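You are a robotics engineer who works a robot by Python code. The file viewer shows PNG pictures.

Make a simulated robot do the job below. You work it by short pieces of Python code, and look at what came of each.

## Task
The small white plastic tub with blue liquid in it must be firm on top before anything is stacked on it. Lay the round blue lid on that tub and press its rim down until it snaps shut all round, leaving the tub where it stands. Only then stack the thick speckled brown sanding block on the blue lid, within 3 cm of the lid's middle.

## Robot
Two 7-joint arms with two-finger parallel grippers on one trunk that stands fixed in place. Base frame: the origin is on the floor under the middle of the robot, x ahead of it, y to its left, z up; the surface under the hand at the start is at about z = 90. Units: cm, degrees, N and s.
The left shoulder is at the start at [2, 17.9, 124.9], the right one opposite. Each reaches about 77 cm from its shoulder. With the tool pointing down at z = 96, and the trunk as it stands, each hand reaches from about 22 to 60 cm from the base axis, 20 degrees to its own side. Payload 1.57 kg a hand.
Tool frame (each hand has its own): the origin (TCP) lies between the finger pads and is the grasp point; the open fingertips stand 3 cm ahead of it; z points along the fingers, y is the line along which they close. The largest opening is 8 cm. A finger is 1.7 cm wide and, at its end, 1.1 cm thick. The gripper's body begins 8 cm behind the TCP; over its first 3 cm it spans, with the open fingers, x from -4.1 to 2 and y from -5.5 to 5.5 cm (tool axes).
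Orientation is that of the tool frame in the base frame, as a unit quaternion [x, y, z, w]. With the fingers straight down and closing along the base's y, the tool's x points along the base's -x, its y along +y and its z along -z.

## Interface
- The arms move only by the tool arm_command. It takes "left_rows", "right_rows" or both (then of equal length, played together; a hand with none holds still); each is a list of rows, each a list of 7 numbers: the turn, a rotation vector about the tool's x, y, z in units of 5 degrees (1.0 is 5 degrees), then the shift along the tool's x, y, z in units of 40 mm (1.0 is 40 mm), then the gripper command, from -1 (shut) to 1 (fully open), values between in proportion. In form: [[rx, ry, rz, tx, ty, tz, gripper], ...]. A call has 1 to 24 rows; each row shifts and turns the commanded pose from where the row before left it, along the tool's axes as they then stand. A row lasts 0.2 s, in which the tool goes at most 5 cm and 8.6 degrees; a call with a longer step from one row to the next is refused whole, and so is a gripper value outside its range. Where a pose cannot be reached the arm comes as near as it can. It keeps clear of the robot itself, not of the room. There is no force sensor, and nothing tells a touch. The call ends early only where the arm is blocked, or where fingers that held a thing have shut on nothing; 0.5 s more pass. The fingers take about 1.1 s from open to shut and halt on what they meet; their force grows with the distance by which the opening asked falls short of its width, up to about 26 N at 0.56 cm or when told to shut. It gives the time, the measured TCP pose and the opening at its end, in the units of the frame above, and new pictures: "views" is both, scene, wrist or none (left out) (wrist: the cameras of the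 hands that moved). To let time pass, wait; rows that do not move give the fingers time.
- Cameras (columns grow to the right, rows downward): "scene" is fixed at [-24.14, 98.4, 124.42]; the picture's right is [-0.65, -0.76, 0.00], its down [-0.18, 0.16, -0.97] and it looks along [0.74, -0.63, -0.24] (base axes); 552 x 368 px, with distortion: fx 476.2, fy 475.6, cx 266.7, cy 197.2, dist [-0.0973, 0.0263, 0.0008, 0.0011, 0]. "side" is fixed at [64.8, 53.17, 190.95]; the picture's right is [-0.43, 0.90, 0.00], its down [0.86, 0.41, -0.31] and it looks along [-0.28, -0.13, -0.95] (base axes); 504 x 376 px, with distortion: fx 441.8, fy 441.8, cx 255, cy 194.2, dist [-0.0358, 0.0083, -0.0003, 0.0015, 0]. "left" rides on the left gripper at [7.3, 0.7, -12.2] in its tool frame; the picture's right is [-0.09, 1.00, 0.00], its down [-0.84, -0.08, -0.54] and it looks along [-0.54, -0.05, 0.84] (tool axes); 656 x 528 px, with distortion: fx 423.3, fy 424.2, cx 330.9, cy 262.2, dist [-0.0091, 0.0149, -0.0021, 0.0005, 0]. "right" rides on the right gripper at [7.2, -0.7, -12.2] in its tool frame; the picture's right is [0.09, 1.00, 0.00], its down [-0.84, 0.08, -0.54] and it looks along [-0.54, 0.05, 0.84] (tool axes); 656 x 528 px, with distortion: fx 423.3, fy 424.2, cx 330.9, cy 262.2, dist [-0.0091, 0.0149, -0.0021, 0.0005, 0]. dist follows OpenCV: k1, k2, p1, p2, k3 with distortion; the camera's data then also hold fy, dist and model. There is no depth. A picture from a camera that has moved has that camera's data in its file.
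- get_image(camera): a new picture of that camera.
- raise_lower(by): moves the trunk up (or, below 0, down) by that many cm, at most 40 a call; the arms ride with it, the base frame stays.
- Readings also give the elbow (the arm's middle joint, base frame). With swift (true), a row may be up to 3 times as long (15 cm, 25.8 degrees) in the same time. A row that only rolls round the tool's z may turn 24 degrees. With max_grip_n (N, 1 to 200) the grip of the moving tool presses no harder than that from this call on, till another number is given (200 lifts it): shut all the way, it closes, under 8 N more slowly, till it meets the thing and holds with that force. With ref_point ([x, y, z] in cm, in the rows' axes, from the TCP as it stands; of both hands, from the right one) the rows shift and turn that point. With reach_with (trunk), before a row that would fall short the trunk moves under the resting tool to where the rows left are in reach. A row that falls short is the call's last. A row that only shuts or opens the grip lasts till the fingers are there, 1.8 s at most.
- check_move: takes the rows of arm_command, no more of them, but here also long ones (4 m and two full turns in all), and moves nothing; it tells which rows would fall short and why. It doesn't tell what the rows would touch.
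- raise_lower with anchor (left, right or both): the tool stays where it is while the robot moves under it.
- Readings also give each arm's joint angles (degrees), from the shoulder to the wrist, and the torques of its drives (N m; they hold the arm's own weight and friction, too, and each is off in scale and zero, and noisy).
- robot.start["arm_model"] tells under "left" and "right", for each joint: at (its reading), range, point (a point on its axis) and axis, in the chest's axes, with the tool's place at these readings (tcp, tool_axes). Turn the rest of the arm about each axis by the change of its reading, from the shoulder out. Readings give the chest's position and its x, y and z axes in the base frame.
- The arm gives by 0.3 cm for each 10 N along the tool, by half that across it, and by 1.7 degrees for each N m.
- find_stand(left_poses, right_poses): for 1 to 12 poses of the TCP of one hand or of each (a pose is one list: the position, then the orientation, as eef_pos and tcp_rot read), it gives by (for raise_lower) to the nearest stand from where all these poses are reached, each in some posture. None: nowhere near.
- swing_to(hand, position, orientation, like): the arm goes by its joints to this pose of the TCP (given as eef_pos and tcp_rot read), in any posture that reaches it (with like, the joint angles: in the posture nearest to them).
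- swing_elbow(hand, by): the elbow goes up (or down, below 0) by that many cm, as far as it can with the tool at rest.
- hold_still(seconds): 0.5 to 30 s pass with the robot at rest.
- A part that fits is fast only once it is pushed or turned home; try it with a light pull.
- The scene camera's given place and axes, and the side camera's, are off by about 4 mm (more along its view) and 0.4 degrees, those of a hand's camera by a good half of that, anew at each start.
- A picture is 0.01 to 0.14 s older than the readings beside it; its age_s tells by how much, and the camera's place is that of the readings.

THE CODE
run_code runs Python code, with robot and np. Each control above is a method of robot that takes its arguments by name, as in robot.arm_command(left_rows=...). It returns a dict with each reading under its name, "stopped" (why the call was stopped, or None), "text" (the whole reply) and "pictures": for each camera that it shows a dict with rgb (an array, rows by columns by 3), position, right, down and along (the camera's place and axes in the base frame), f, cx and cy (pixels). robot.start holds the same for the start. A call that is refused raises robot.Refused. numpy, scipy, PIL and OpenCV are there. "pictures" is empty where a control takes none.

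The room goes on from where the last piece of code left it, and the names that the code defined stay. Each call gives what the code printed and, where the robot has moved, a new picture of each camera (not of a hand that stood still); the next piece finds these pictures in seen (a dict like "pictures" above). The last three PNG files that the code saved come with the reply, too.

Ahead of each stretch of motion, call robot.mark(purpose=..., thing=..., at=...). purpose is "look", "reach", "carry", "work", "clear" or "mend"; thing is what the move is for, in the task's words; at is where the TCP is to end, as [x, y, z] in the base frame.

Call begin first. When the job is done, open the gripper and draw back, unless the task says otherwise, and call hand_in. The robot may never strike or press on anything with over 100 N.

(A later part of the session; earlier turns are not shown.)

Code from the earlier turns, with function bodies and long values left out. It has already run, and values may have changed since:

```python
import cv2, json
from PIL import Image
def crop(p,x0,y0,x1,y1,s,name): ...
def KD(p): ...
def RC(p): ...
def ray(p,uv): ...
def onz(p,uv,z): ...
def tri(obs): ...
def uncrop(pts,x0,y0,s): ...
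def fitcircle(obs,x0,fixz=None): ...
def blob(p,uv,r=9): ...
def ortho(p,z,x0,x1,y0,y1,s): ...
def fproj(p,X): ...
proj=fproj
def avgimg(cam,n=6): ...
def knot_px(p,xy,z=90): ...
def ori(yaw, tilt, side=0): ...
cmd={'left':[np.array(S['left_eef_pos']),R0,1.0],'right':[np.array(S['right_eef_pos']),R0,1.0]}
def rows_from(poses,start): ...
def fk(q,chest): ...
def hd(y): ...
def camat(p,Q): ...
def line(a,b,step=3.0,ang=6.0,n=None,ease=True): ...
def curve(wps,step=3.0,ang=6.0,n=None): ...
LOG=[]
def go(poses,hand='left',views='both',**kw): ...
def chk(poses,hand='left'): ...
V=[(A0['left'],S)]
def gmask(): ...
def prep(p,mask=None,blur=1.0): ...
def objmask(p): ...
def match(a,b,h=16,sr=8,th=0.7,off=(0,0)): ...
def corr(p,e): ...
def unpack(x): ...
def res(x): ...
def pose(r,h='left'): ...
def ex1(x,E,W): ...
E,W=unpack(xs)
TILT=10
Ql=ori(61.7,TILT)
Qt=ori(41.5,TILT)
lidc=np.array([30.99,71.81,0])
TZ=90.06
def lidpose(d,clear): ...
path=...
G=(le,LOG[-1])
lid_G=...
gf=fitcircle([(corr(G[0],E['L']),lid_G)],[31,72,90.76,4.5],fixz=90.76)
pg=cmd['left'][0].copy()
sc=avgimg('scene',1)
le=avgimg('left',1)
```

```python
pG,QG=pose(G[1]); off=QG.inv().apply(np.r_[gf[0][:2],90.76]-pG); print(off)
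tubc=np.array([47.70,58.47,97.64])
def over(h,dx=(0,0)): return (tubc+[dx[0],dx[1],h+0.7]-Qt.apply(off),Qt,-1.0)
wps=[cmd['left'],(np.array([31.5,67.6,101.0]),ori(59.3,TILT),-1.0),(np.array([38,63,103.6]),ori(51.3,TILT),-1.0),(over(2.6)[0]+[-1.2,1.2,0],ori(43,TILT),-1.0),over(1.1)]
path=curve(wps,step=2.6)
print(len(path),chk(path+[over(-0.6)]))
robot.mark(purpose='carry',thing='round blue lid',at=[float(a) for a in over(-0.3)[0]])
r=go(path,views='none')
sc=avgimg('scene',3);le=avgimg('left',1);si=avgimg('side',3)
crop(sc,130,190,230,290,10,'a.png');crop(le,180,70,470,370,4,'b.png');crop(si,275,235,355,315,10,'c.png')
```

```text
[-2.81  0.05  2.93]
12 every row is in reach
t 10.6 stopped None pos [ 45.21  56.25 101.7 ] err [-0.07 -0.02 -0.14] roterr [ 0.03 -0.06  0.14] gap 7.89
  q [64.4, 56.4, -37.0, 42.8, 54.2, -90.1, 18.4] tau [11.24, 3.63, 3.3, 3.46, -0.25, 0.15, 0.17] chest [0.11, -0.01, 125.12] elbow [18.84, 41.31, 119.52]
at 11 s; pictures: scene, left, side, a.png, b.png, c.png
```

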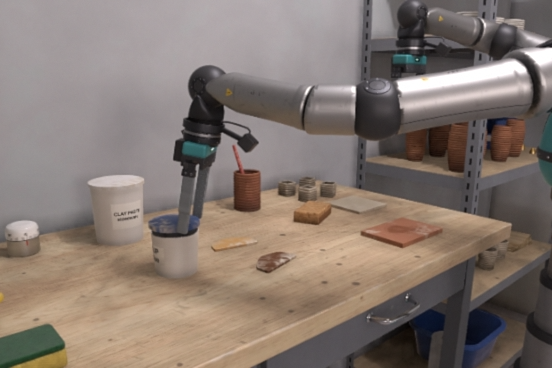

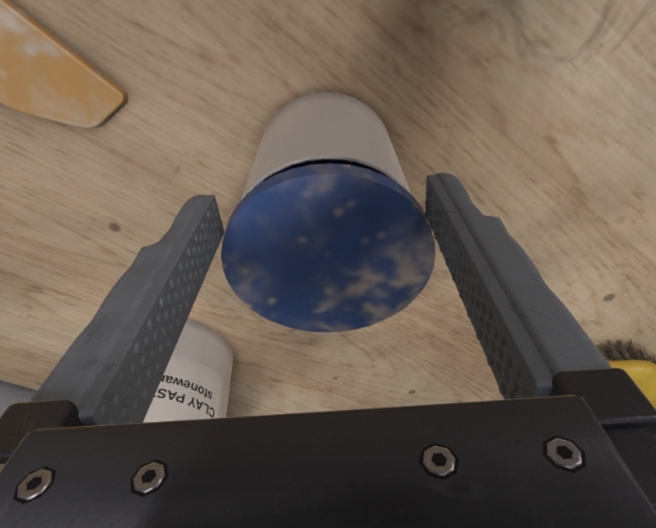

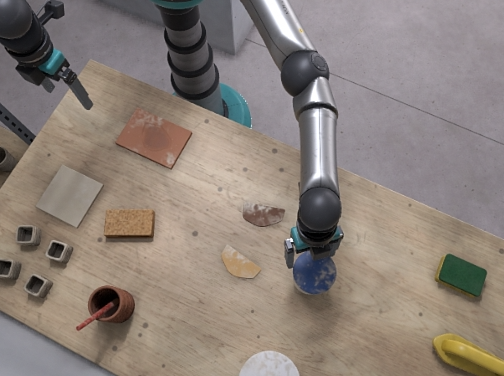

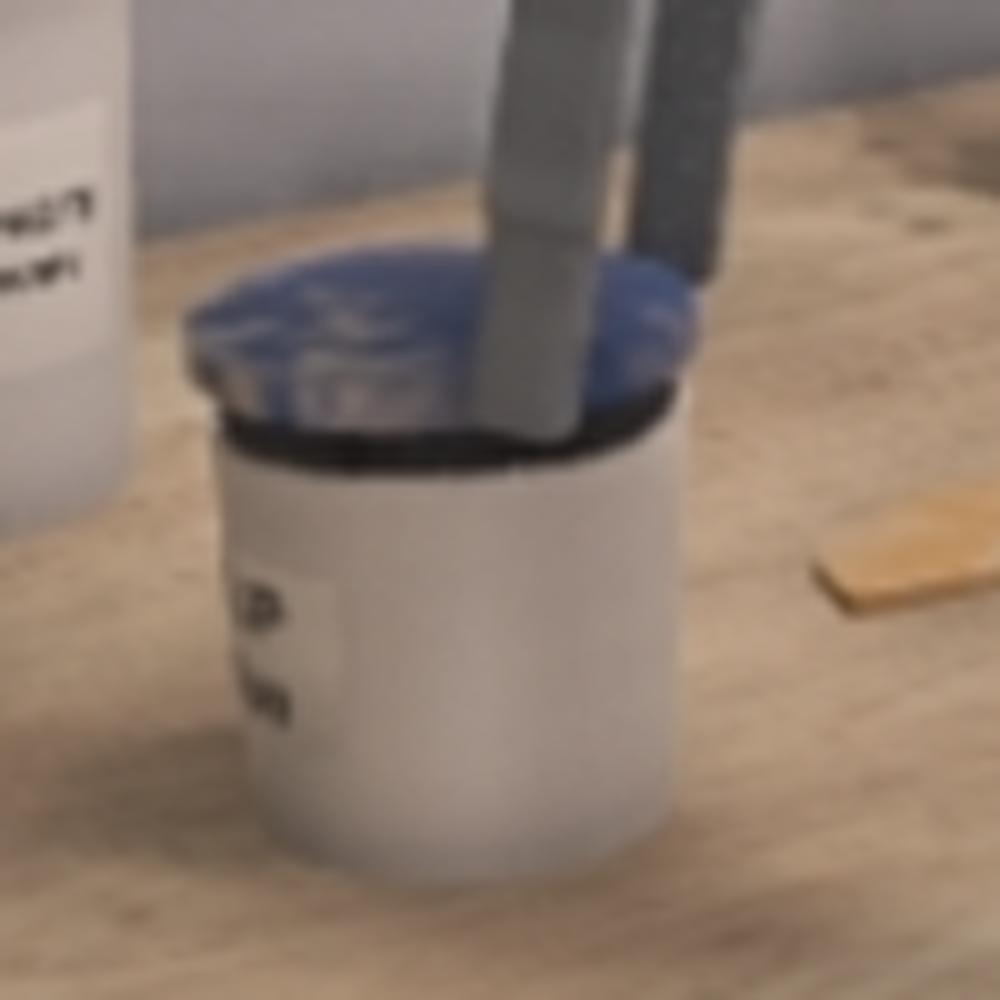

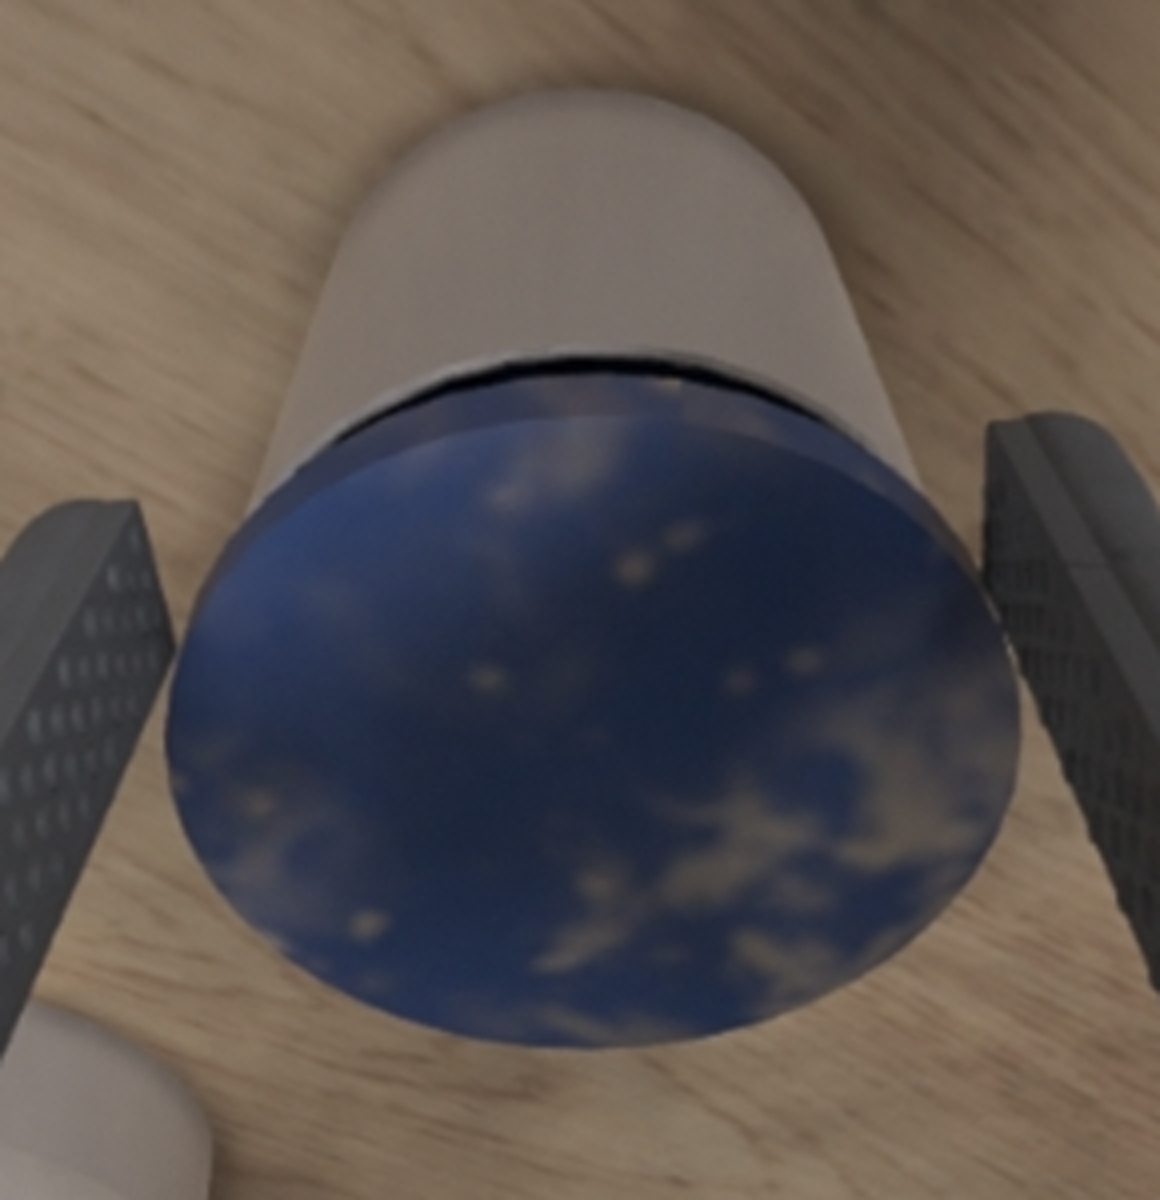

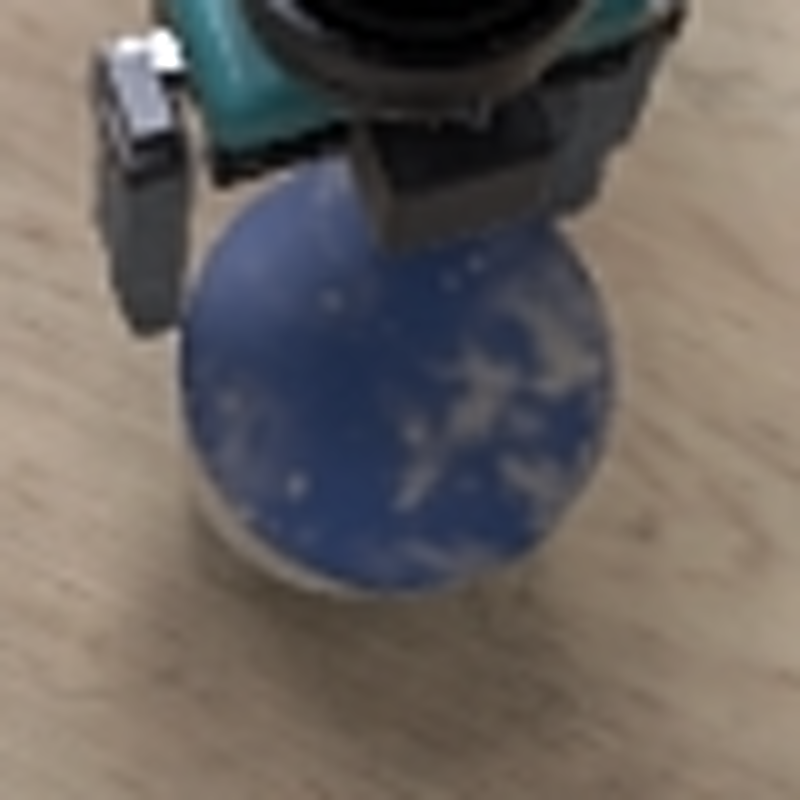

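```python
H=(le,LOG[-1]);scH=sc
a=uncrop([(183,322),(230,283),(300,256),(380,243),(460,240),(620,253),(700,292)],130,190,10)
b=uncrop([(178,360),(198,270),(260,192),(320,160),(590,268),(618,380),(592,480),(520,562),(400,595),(300,566),(215,485)],275,235,10)
print(fitcircle([(W['scene'],a),(W['side'],b)],[47.7,58.5,99.3,4.5]))
ch=corr(le,E['L']); p,Q=pose(LOG[-1]); print('lid by pose',p+Q.apply(off))
print('lid by hand cam',fitcircle([(ch,lid_G)],[47.7,58.5,99.3,4.5],fixz=(p+Q.apply(off))[2]))
def circ(c,r,n=60):
    th=np.linspace(0,2*np.pi,n,endpoint=False); return np.c_[c[0]+r*np.cos(th),c[1]+r*np.sin(th),c[2]+0*th]
def overlay(p,cam,x0,y0,x1,y1,s,name,sets):
    im=cv2.resize(p['rgb'][y0:y1,x0:x1],None,fx=s,fy=s,interpolation=cv2.INTER_CUBIC).copy()
    for X,col in sets:
        for u in (proj(cam,X)-[x0,y0]+.5)*s-.5: cv2.circle(im,(int(round(u[0])),int(round(u[1]))),2,col,-1)
    Image.fromarray(im).save(name)
lc=p+Q.apply(off)
sets=[(circ(tubc,4.21),(255,0,0)),(circ(lc,4.5),(0,255,0)),(circ(lc-[0,0,.7],4.5),(255,255,0))]
overlay(le,ch,200,80,460,280,5,'a.png',sets)
overlay(sc,W['scene'],130,190,230,290,10,'b.png',sets)
```

```text
(array([47.73, 58.51, 99.36,  4.55]), np.float64(0.19949421522402985))
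lid by pose [47.63 58.46 99.31]
lid by hand cam (array([47.73, 58.51, 99.3 ,  4.53]), np.float64(0.47537783505156433))
at 11 s; pictures: a.png, b.png
```

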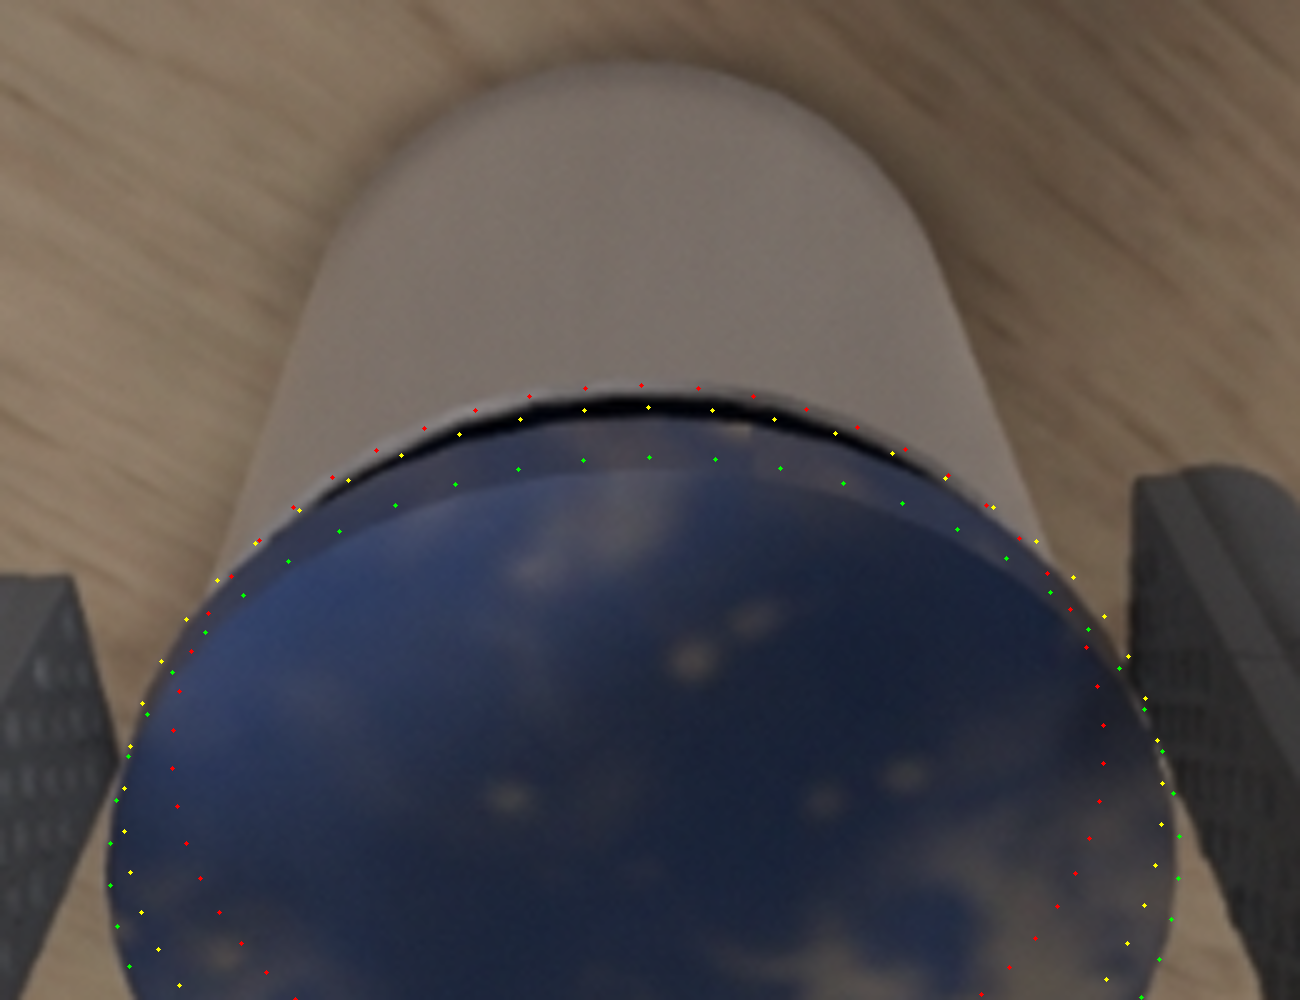

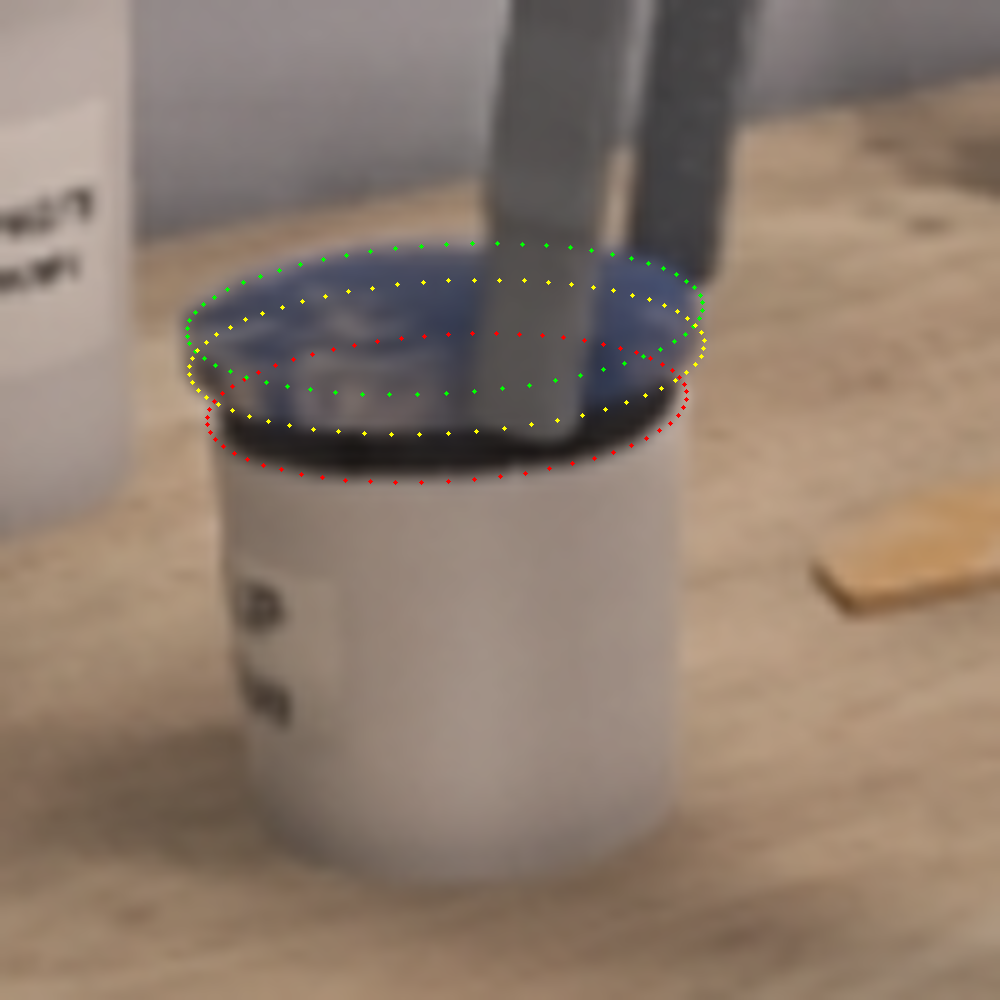

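```python
d=(-0.04,-0.05)
path=[over(h,d) for h in(0.6,0.25,0.0,-0.15)]
robot.mark(purpose='carry',thing='round blue lid',at=[float(a) for a in path[-1][0]])
r=go(path,views='none')
def look(n=3):
    global sc,le,si
    sc=avgimg('scene',n);le=avgimg('left',2);si=avgimg('side',n)
    crop(sc,130,190,230,290,10,'a.png');crop(le,180,70,470,370,4,'b.png');crop(si,275,235,355,315,10,'c.png')
look()
```

```text
t 11.5 stopped None pos [ 45.12  56.21 100.81] err [-0.12 -0.01  0.22] roterr [-0.05 -0.21  0.23] gap 7.88
  q [62.7, 56.5, -36.6, 43.2, 54.6, -88.8, 18.7] tau [8.14, 3.35, 2.69, 3.03, 0.0, 0.13, 0.28] chest [0.08, -0.05, 125.13] elbow [18.59, 41.42, 118.74]
at 12 s; pictures: scene, left, side, a.png, b.png, c.png
```

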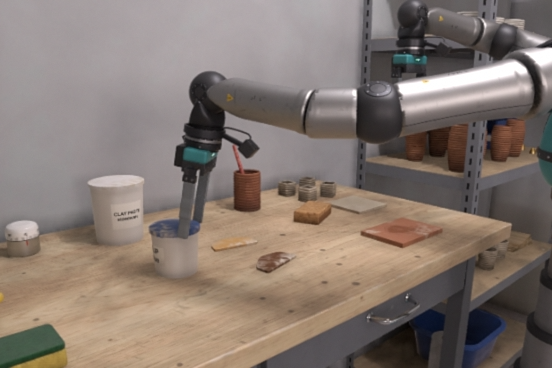

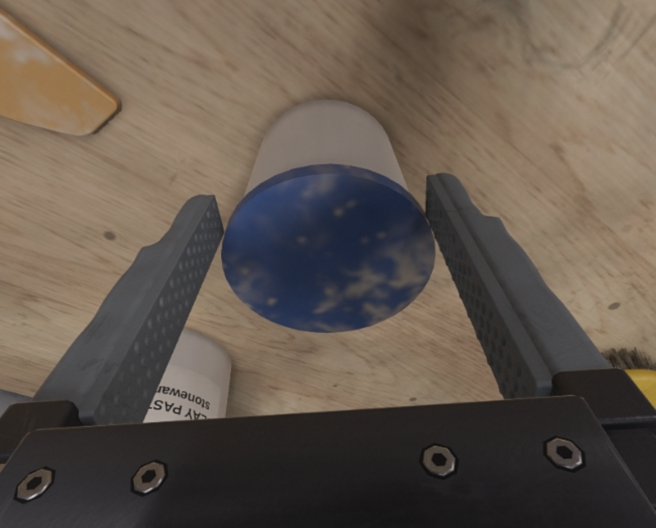

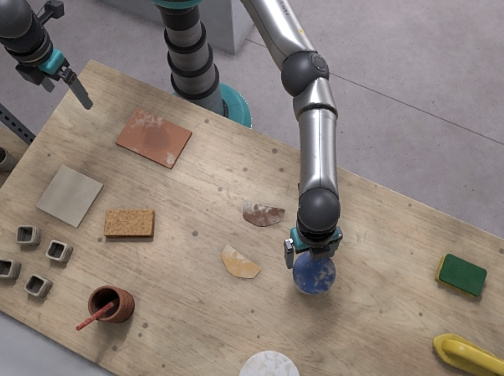

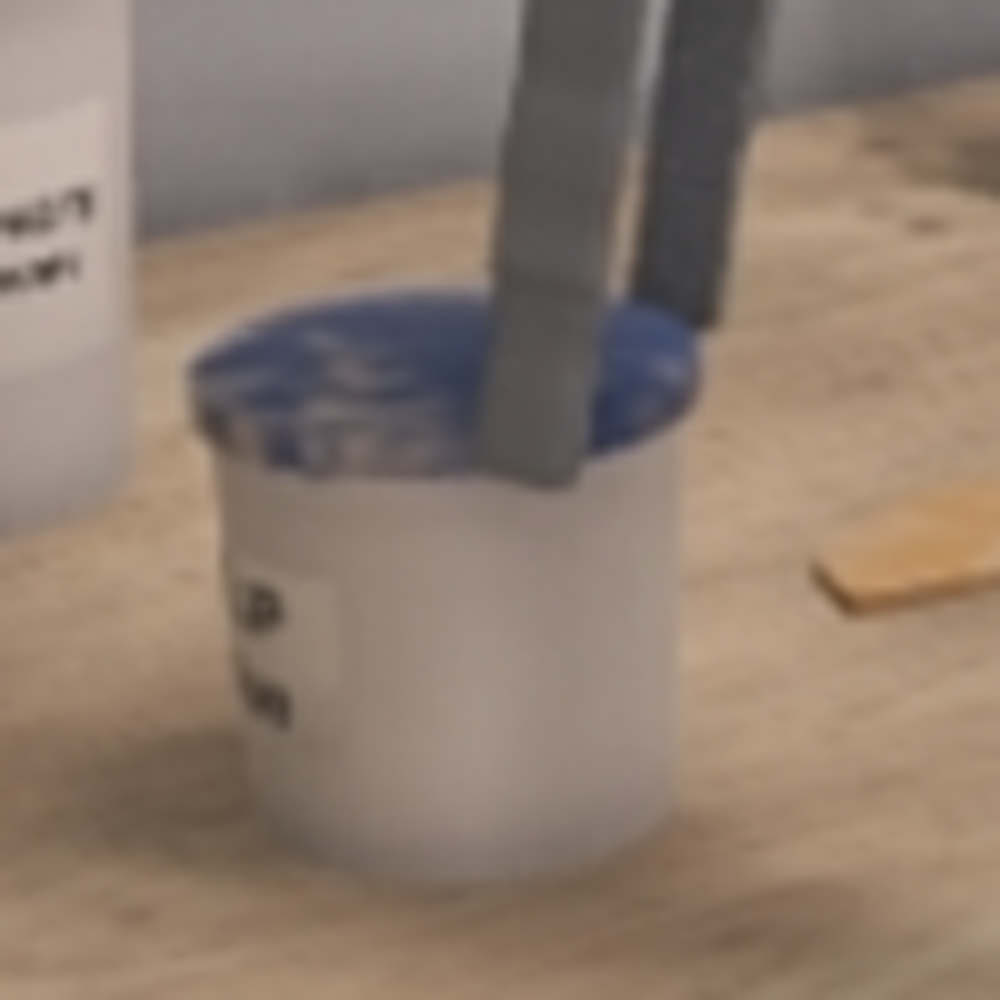

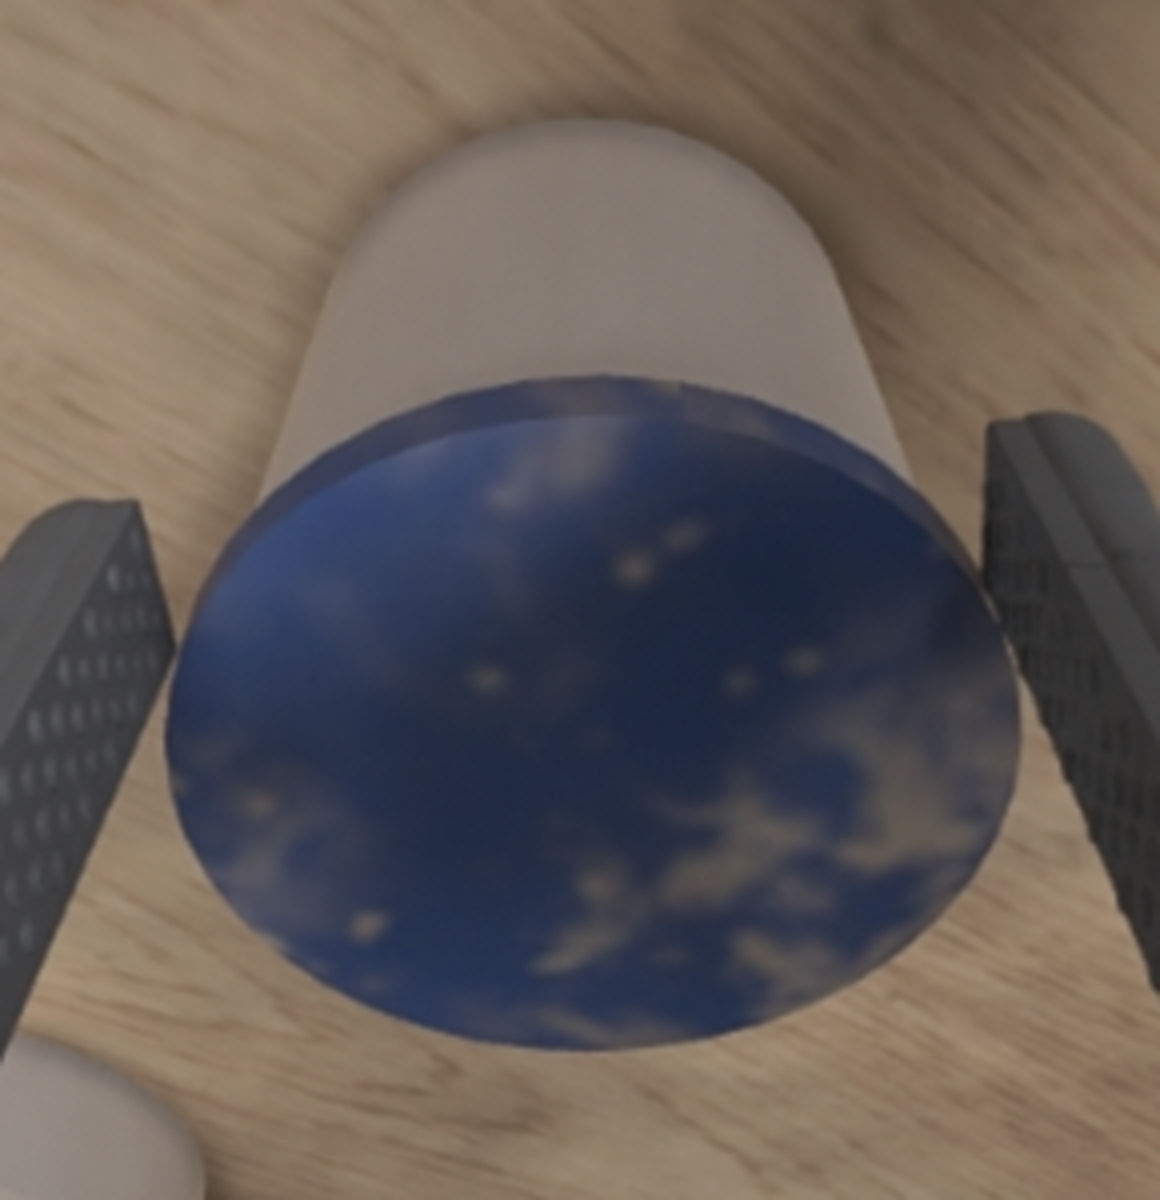

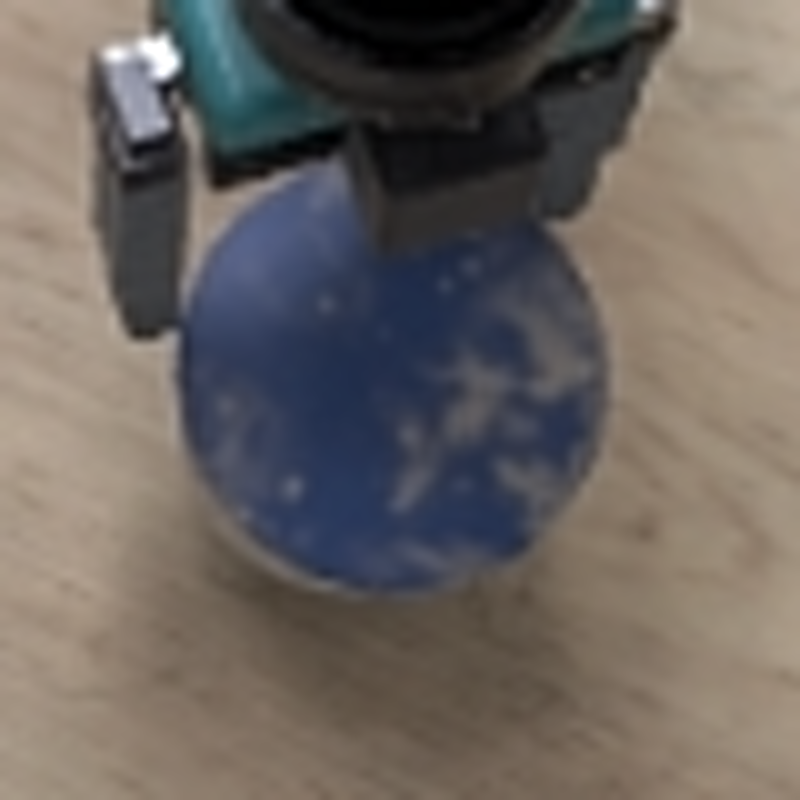

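```python
REST=(sc,le,si,LOG[-1])
u=hd(41.5); v=hd(131.5)
LT=98.42
def gapc(g): return g/8*2-1
def presspose(xy,h,tilt,g,yaw=41.5):
    Q=ori(yaw,tilt); c=np.array([xy[0],xy[1],LT+h])
    if h<0: c=c+hd(yaw)*(-h)*0.12
    return (c-Q.apply([0.82,0,2.95]),Q,g)
p=cmd['left'][0].copy()
cen=np.array([47.66,58.45,0])
g1=gapc(6.6)
path=[(p,Qt,1.0),(p-u*0.5+[0,0,0.4],Qt,1.0),(p-u*0.6+[0,0,1.5],ori(41.5,11),1.0),(p+u*0.4+[0,0,2.3],ori(41.5,14),0.9),(p+u*2+[0,0,2.3],ori(41.5,18),g1),presspose(cen,1.1,20,g1),presspose(cen,0.6,20,g1)]
print([x[0] for x in path]); print(chk(path+[presspose(cen,-1.5,20,g1)]))
robot.mark(purpose='reach',thing="blue lid's rim",at=[float(a) for a in path[-1][0]])
r=go(path,views='none')
look()
```

```text
[array([ 45.24,  56.22, 100.59]), array([ 44.86,  55.89, 100.99]), array([ 44.79,  55.82, 102.09]), array([ 45.54,  56.48, 102.89]), array([ 46.74,  57.54, 102.89]), array([ 47.48,  58.29, 102.57]), array([ 47.48,  58.29, 102.07])]
every row is in reach
t 13.4 stopped None pos [ 47.37  58.32 101.96] err [-0.11  0.03 -0.11] roterr [-0.   -0.22  0.13] gap 6.77
  q [60.5, 57.9, -35.3, 47.1, 51.7, -80.7, 20.8] tau [11.17, 5.2, 3.58, 3.77, -0.13, 0.2, 0.18] chest [0.11, -0.0, 125.12] elbow [17.49, 41.71, 118.92]
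at 13 s; pictures: scene, left, side, a.png, b.png, c.png
```

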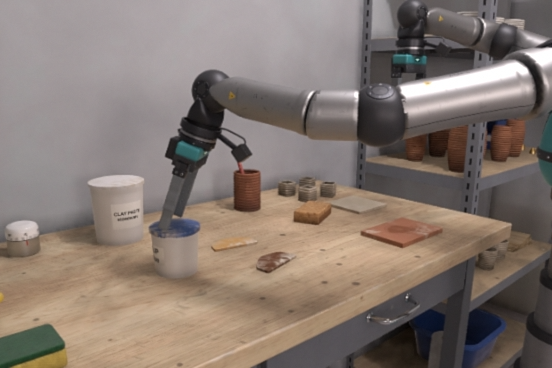

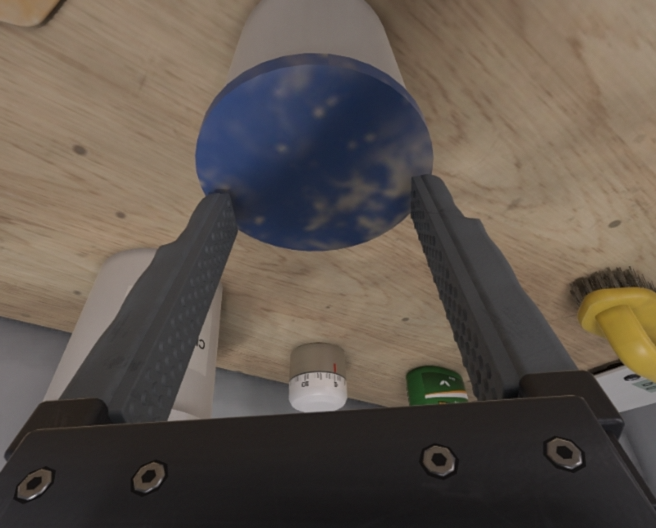

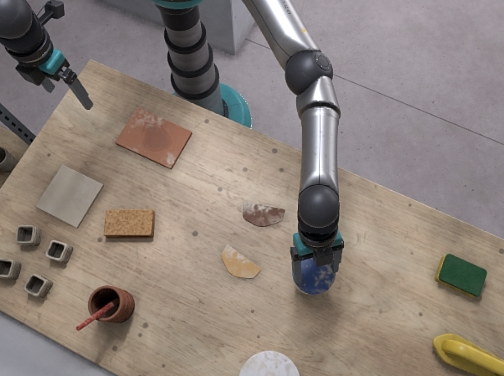

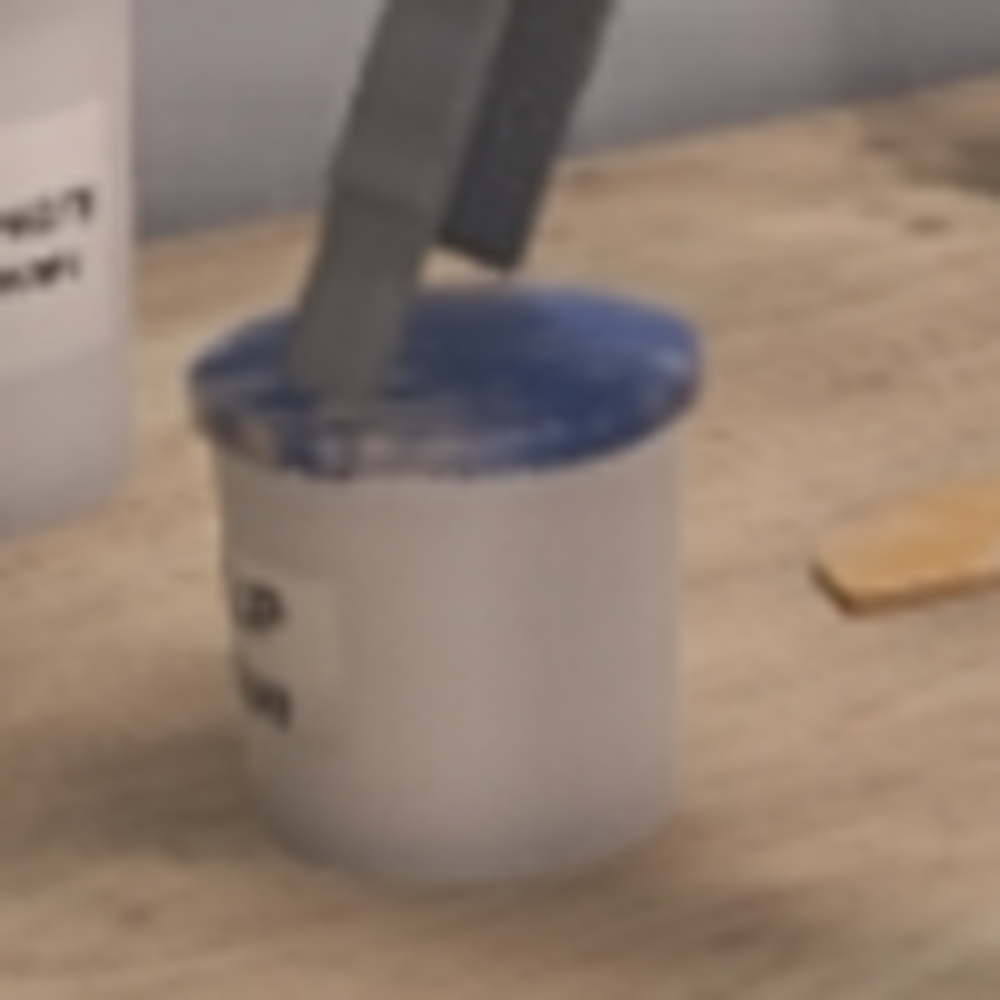

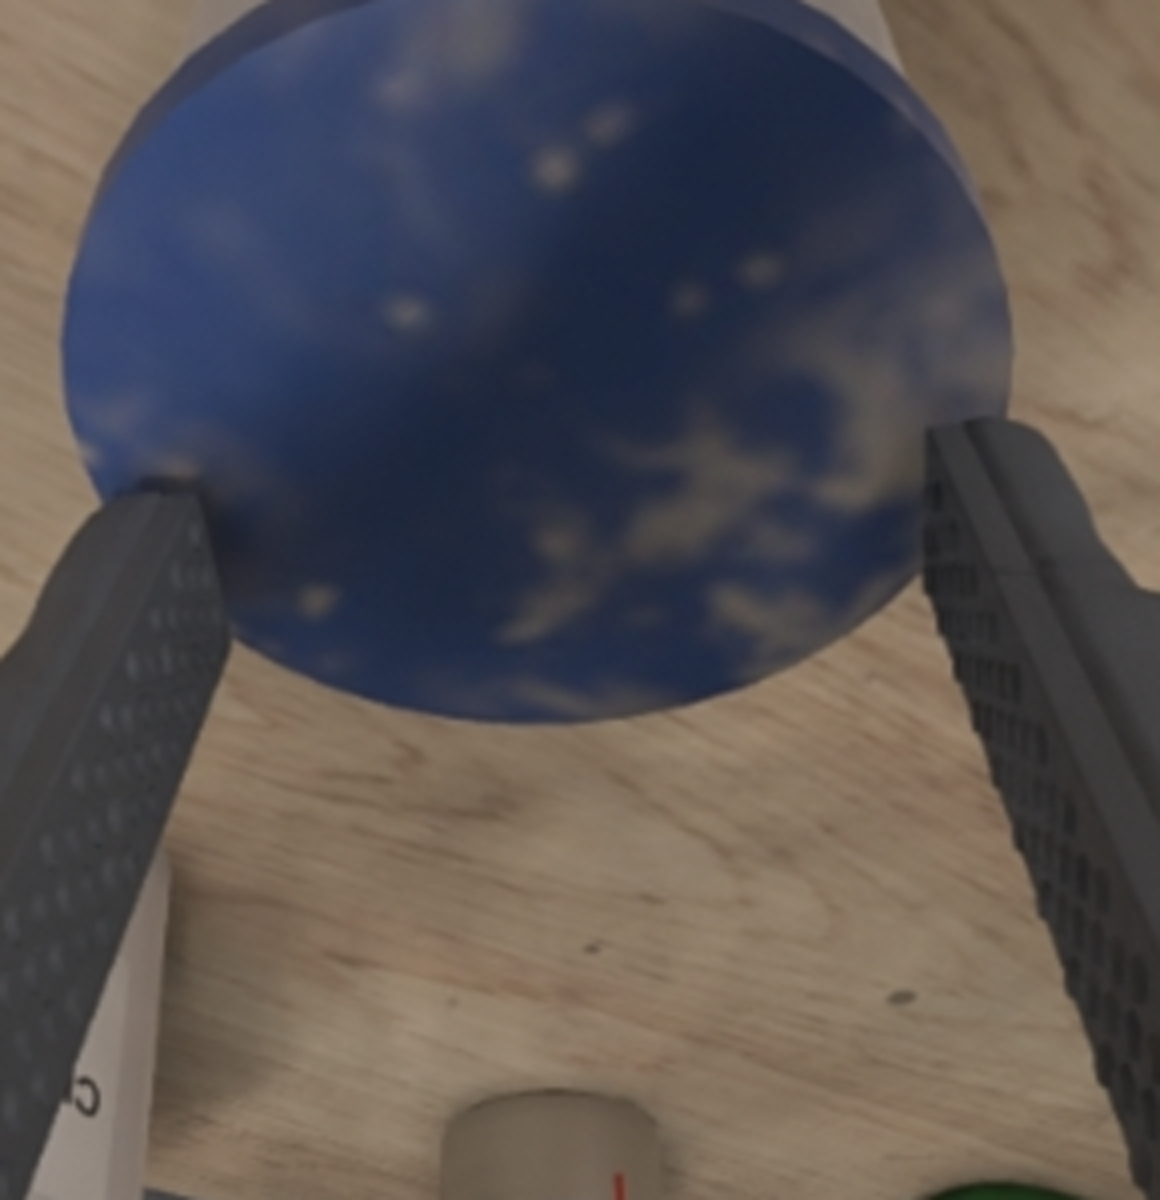

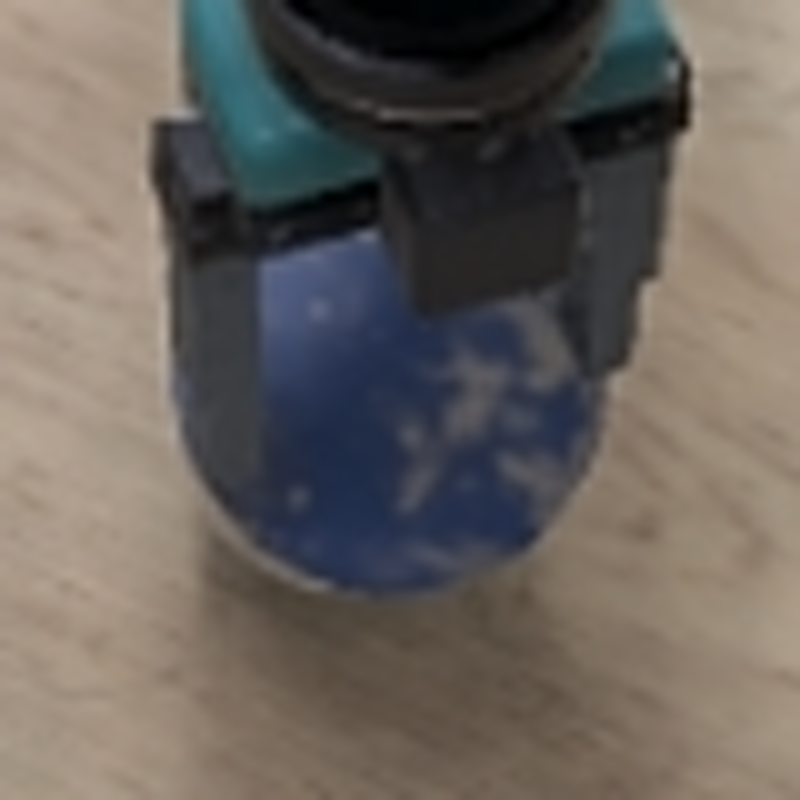

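```python
from scipy.ndimage import map_coordinates
FREE=(avgimg('scene',10),avgimg('left',3),avgimg('side',8),LOG[-1])
def edgepts(p,cam,c,R,angs,w=5,chan='blue'):
    im=p['rgb'].astype(float)
    f=(im[...,2]-im[...,0])/(im[...,2]+im[...,0]+10) if chan=='blue' else -im[...,0]
    out=[]
    for a in angs:
        t=np.radians([a,a+1]); q=proj(cam,np.c_[c[0]+R*np.cos(t),c[1]+R*np.sin(t),[c[2]]*2]); n=np.array([q[1,1]-q[0,1],q[0,0]-q[1,0]]);n/=np.linalg.norm(n)
        if n@(q[0]-proj(cam,c)[0])<0:n=-n
        s=np.arange(-w,w,0.1); pts=q[0]+s[:,None]*n
        val=map_coordinates(f,[pts[:,1],pts[:,0]],order=1); g=-(val[10:]-val[:-10]); g=np.clip(g-0.6*g.max(),0,None)
        out.append(q[0]+n*(g*s[5:-5]).sum()/g.sum())
    return np.array(out)
c0=np.array([47.7,58.4,98.42]); ch=corr(FREE[1],E['L'])
e1=edgepts(FREE[1],ch,c0,4.51,list(range(-15,100,8))+[-65,-72,-80,140,148,156],chan='red')
e2=edgepts(FREE[0],W['scene'],c0,4.51,[-115,-105,-95,-85,-75,-65,-25,20,30,40],w=3,chan='red')
e3=edgepts(FREE[2],W['side'],c0,4.51,range(-20,100,10),w=3,chan='red')
print(fitcircle([(ch,e1),(W['scene'],e2),(W['side'],e3)],[*c0,4.5]))
print(fitcircle([(ch,e1)],[*c0,4.5],fixz=98.42))
sets=[(circ([47.7,58.47,98.42],4.5),(0,255,0)),(circ([47.7,58.47,97.72],4.5),(255,255,0)),(circ([47.7,58.47,96],4.17),(255,0,0)),(circ([47.7,58.47,92],4.04),(255,0,0))]
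overlay(FREE[1],ch,180,0,460,270,4,'a.png',sets)
overlay(FREE[0],W['scene'],130,190,230,290,10,'b.png',sets)
```

```text
(array([47.74, 58.42, 98.42,  4.5 ]), np.float64(0.557083816207152))
(array([47.74, 58.42, 98.42,  4.5 ]), np.float64(0.7416069948503246))
at 13 s; pictures: a.png, b.png
```

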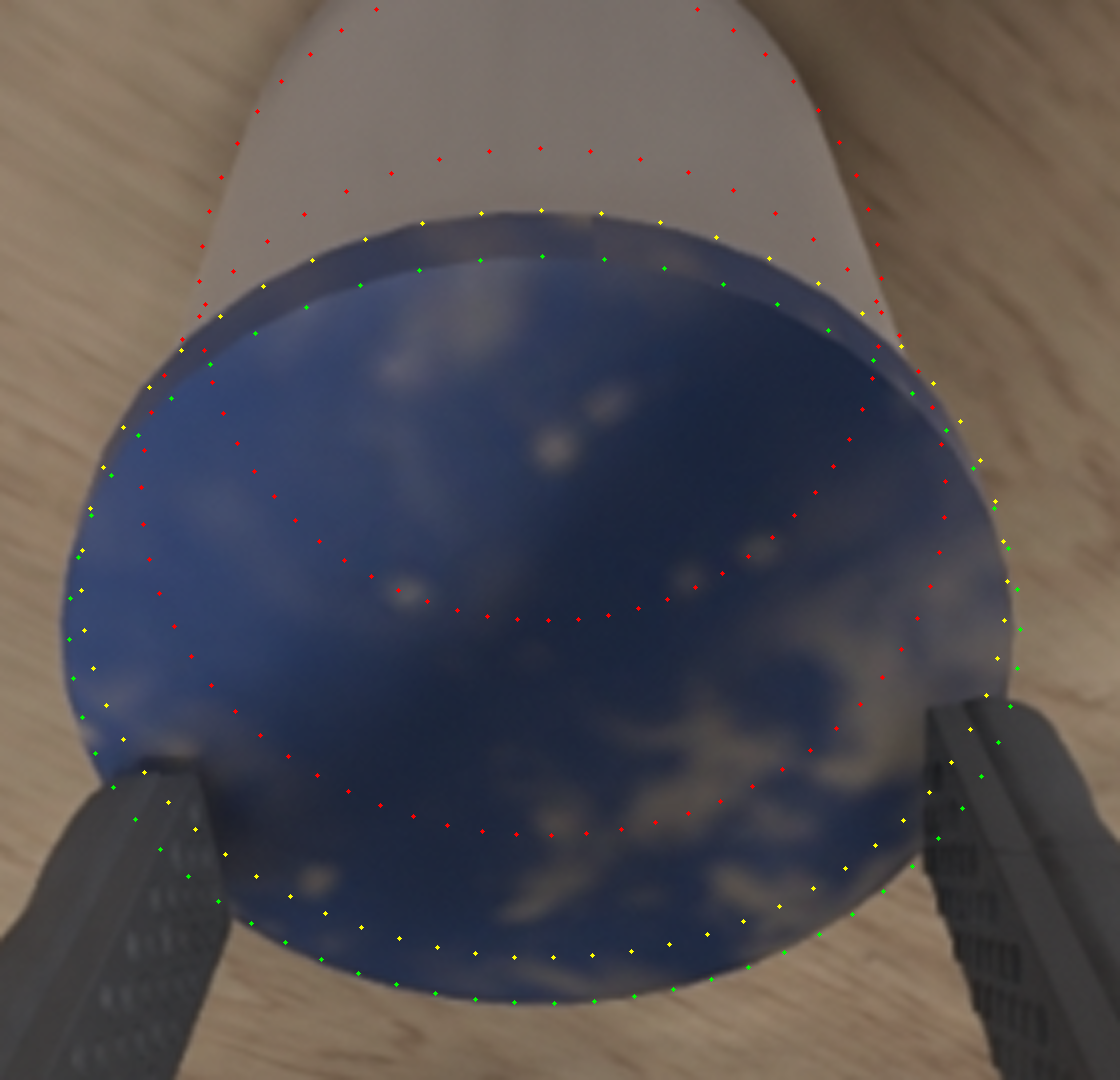

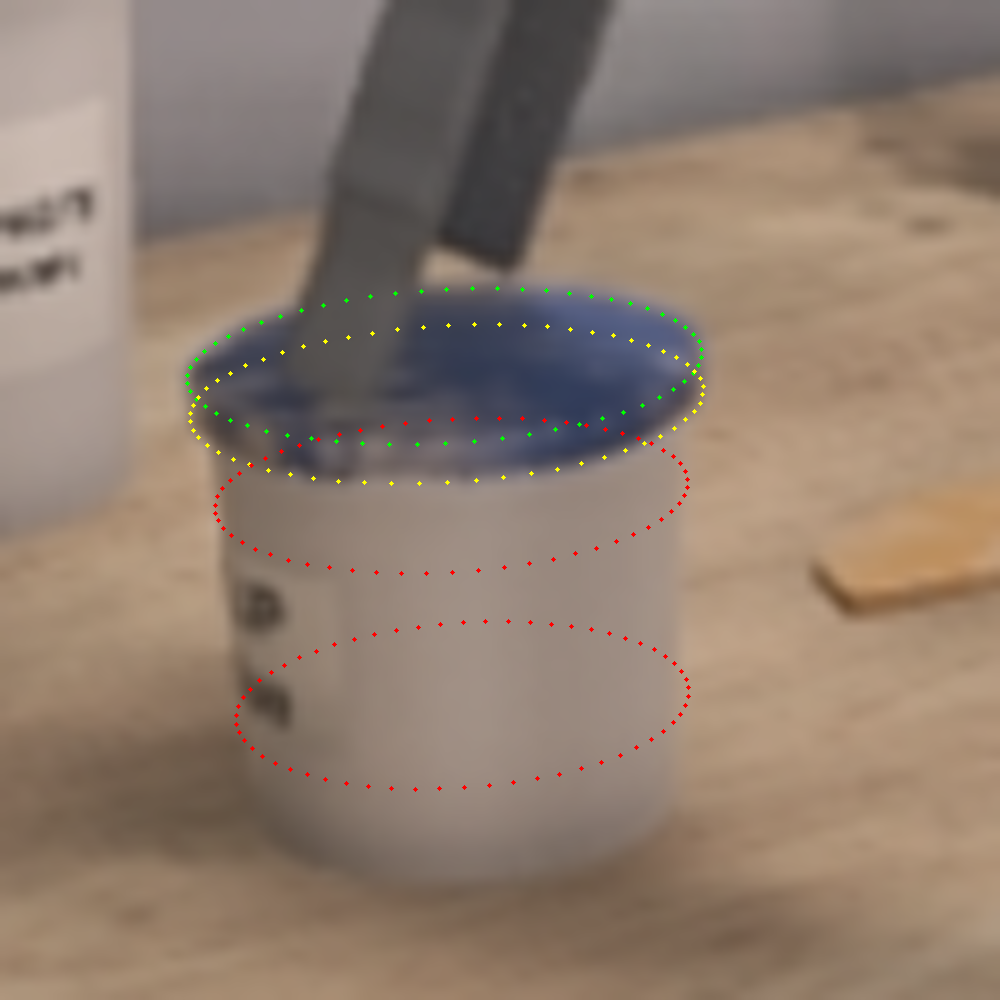

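```python
cen=np.array([47.78,58.40,0])
path=[presspose(cen,h,20,g1) for h in(0.2,-0.15,-0.5,-0.85,-1.15)]
robot.mark(purpose='work',thing="blue lid's rim",at=[float(a) for a in path[-1][0]])
r=go(path,views='none'); print(r['text'])
def look(n=3):
    global sc,le,si
    sc=avgimg('scene',n);le=avgimg('left',2);si=avgimg('side',n)
    sets=[(circ([47.74,58.42,98.42],4.5,30),(0,255,0)),(circ([47.74,58.42,97.72],4.5,30),(255,255,0))]
    overlay(sc,W['scene'],130,190,230,290,10,'a.png',sets);overlay(le,corr(le,E['L']),130,0,520,370,3,'b.png',sets)
look()
```

```text
t 14.8 stopped None pos [ 47.51  58.22 101.36] err [-0.19 -0.11  1.04] roterr [ 0.32 -0.48  0.29] gap 6.77
  q [60.3, 57.0, -35.2, 45.5, 51.2, -79.2, 20.3] tau [4.01, -0.53, -0.04, 1.03, 0.38, 0.26, 0.21] chest [-0.12, -0.13, 125.0] elbow [18.1, 41.51, 118.52]
clock: 14.8
left_eef_pos: [47.51, 58.22, 101.36]
left_tcp_rot: [-0.351, 0.919, 0.063, 0.167]
left_finger_gap: 6.77
left_joint angles: [60.3, 57.0, -35.2, 45.5, 51.2, -79.2, 20.3]
left_joint torques: [4.01, -0.53, -0.04, 1.03, 0.38, 0.26, 0.21]
left_elbow: [18.1, 41.51, 118.52]
right_eef_pos: [39.94, 0.19, 117.23]
right_tcp_rot: [0.0, 1.0, 0.001, 0.001]
right_finger_gap: 8.01
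right_joint angles: [106.5, 17.3, -86.6, 87.8, -74.4, 98.7, -107.7]
right_joint torques: [12.14, 0.78, 5.21, -1.07, 0.09, -0.02, -0.04]
right_elbow: [29.26, -23.76, 133.6]
left joints allow a turn about the tool's z of: [190.0, -160.0]
trunk travel left (down, up): [-30.2, 26.8]
chest position: [-0.12, -0.13, 125.0]
chest axes: [[1.0, 0.0, 0.0019], [0.0, 1.0, 0.0019], [-0.0019, -0.0019, 1.0]]
at 15 s; pictures: scene, left, side, a.png, b.png
```

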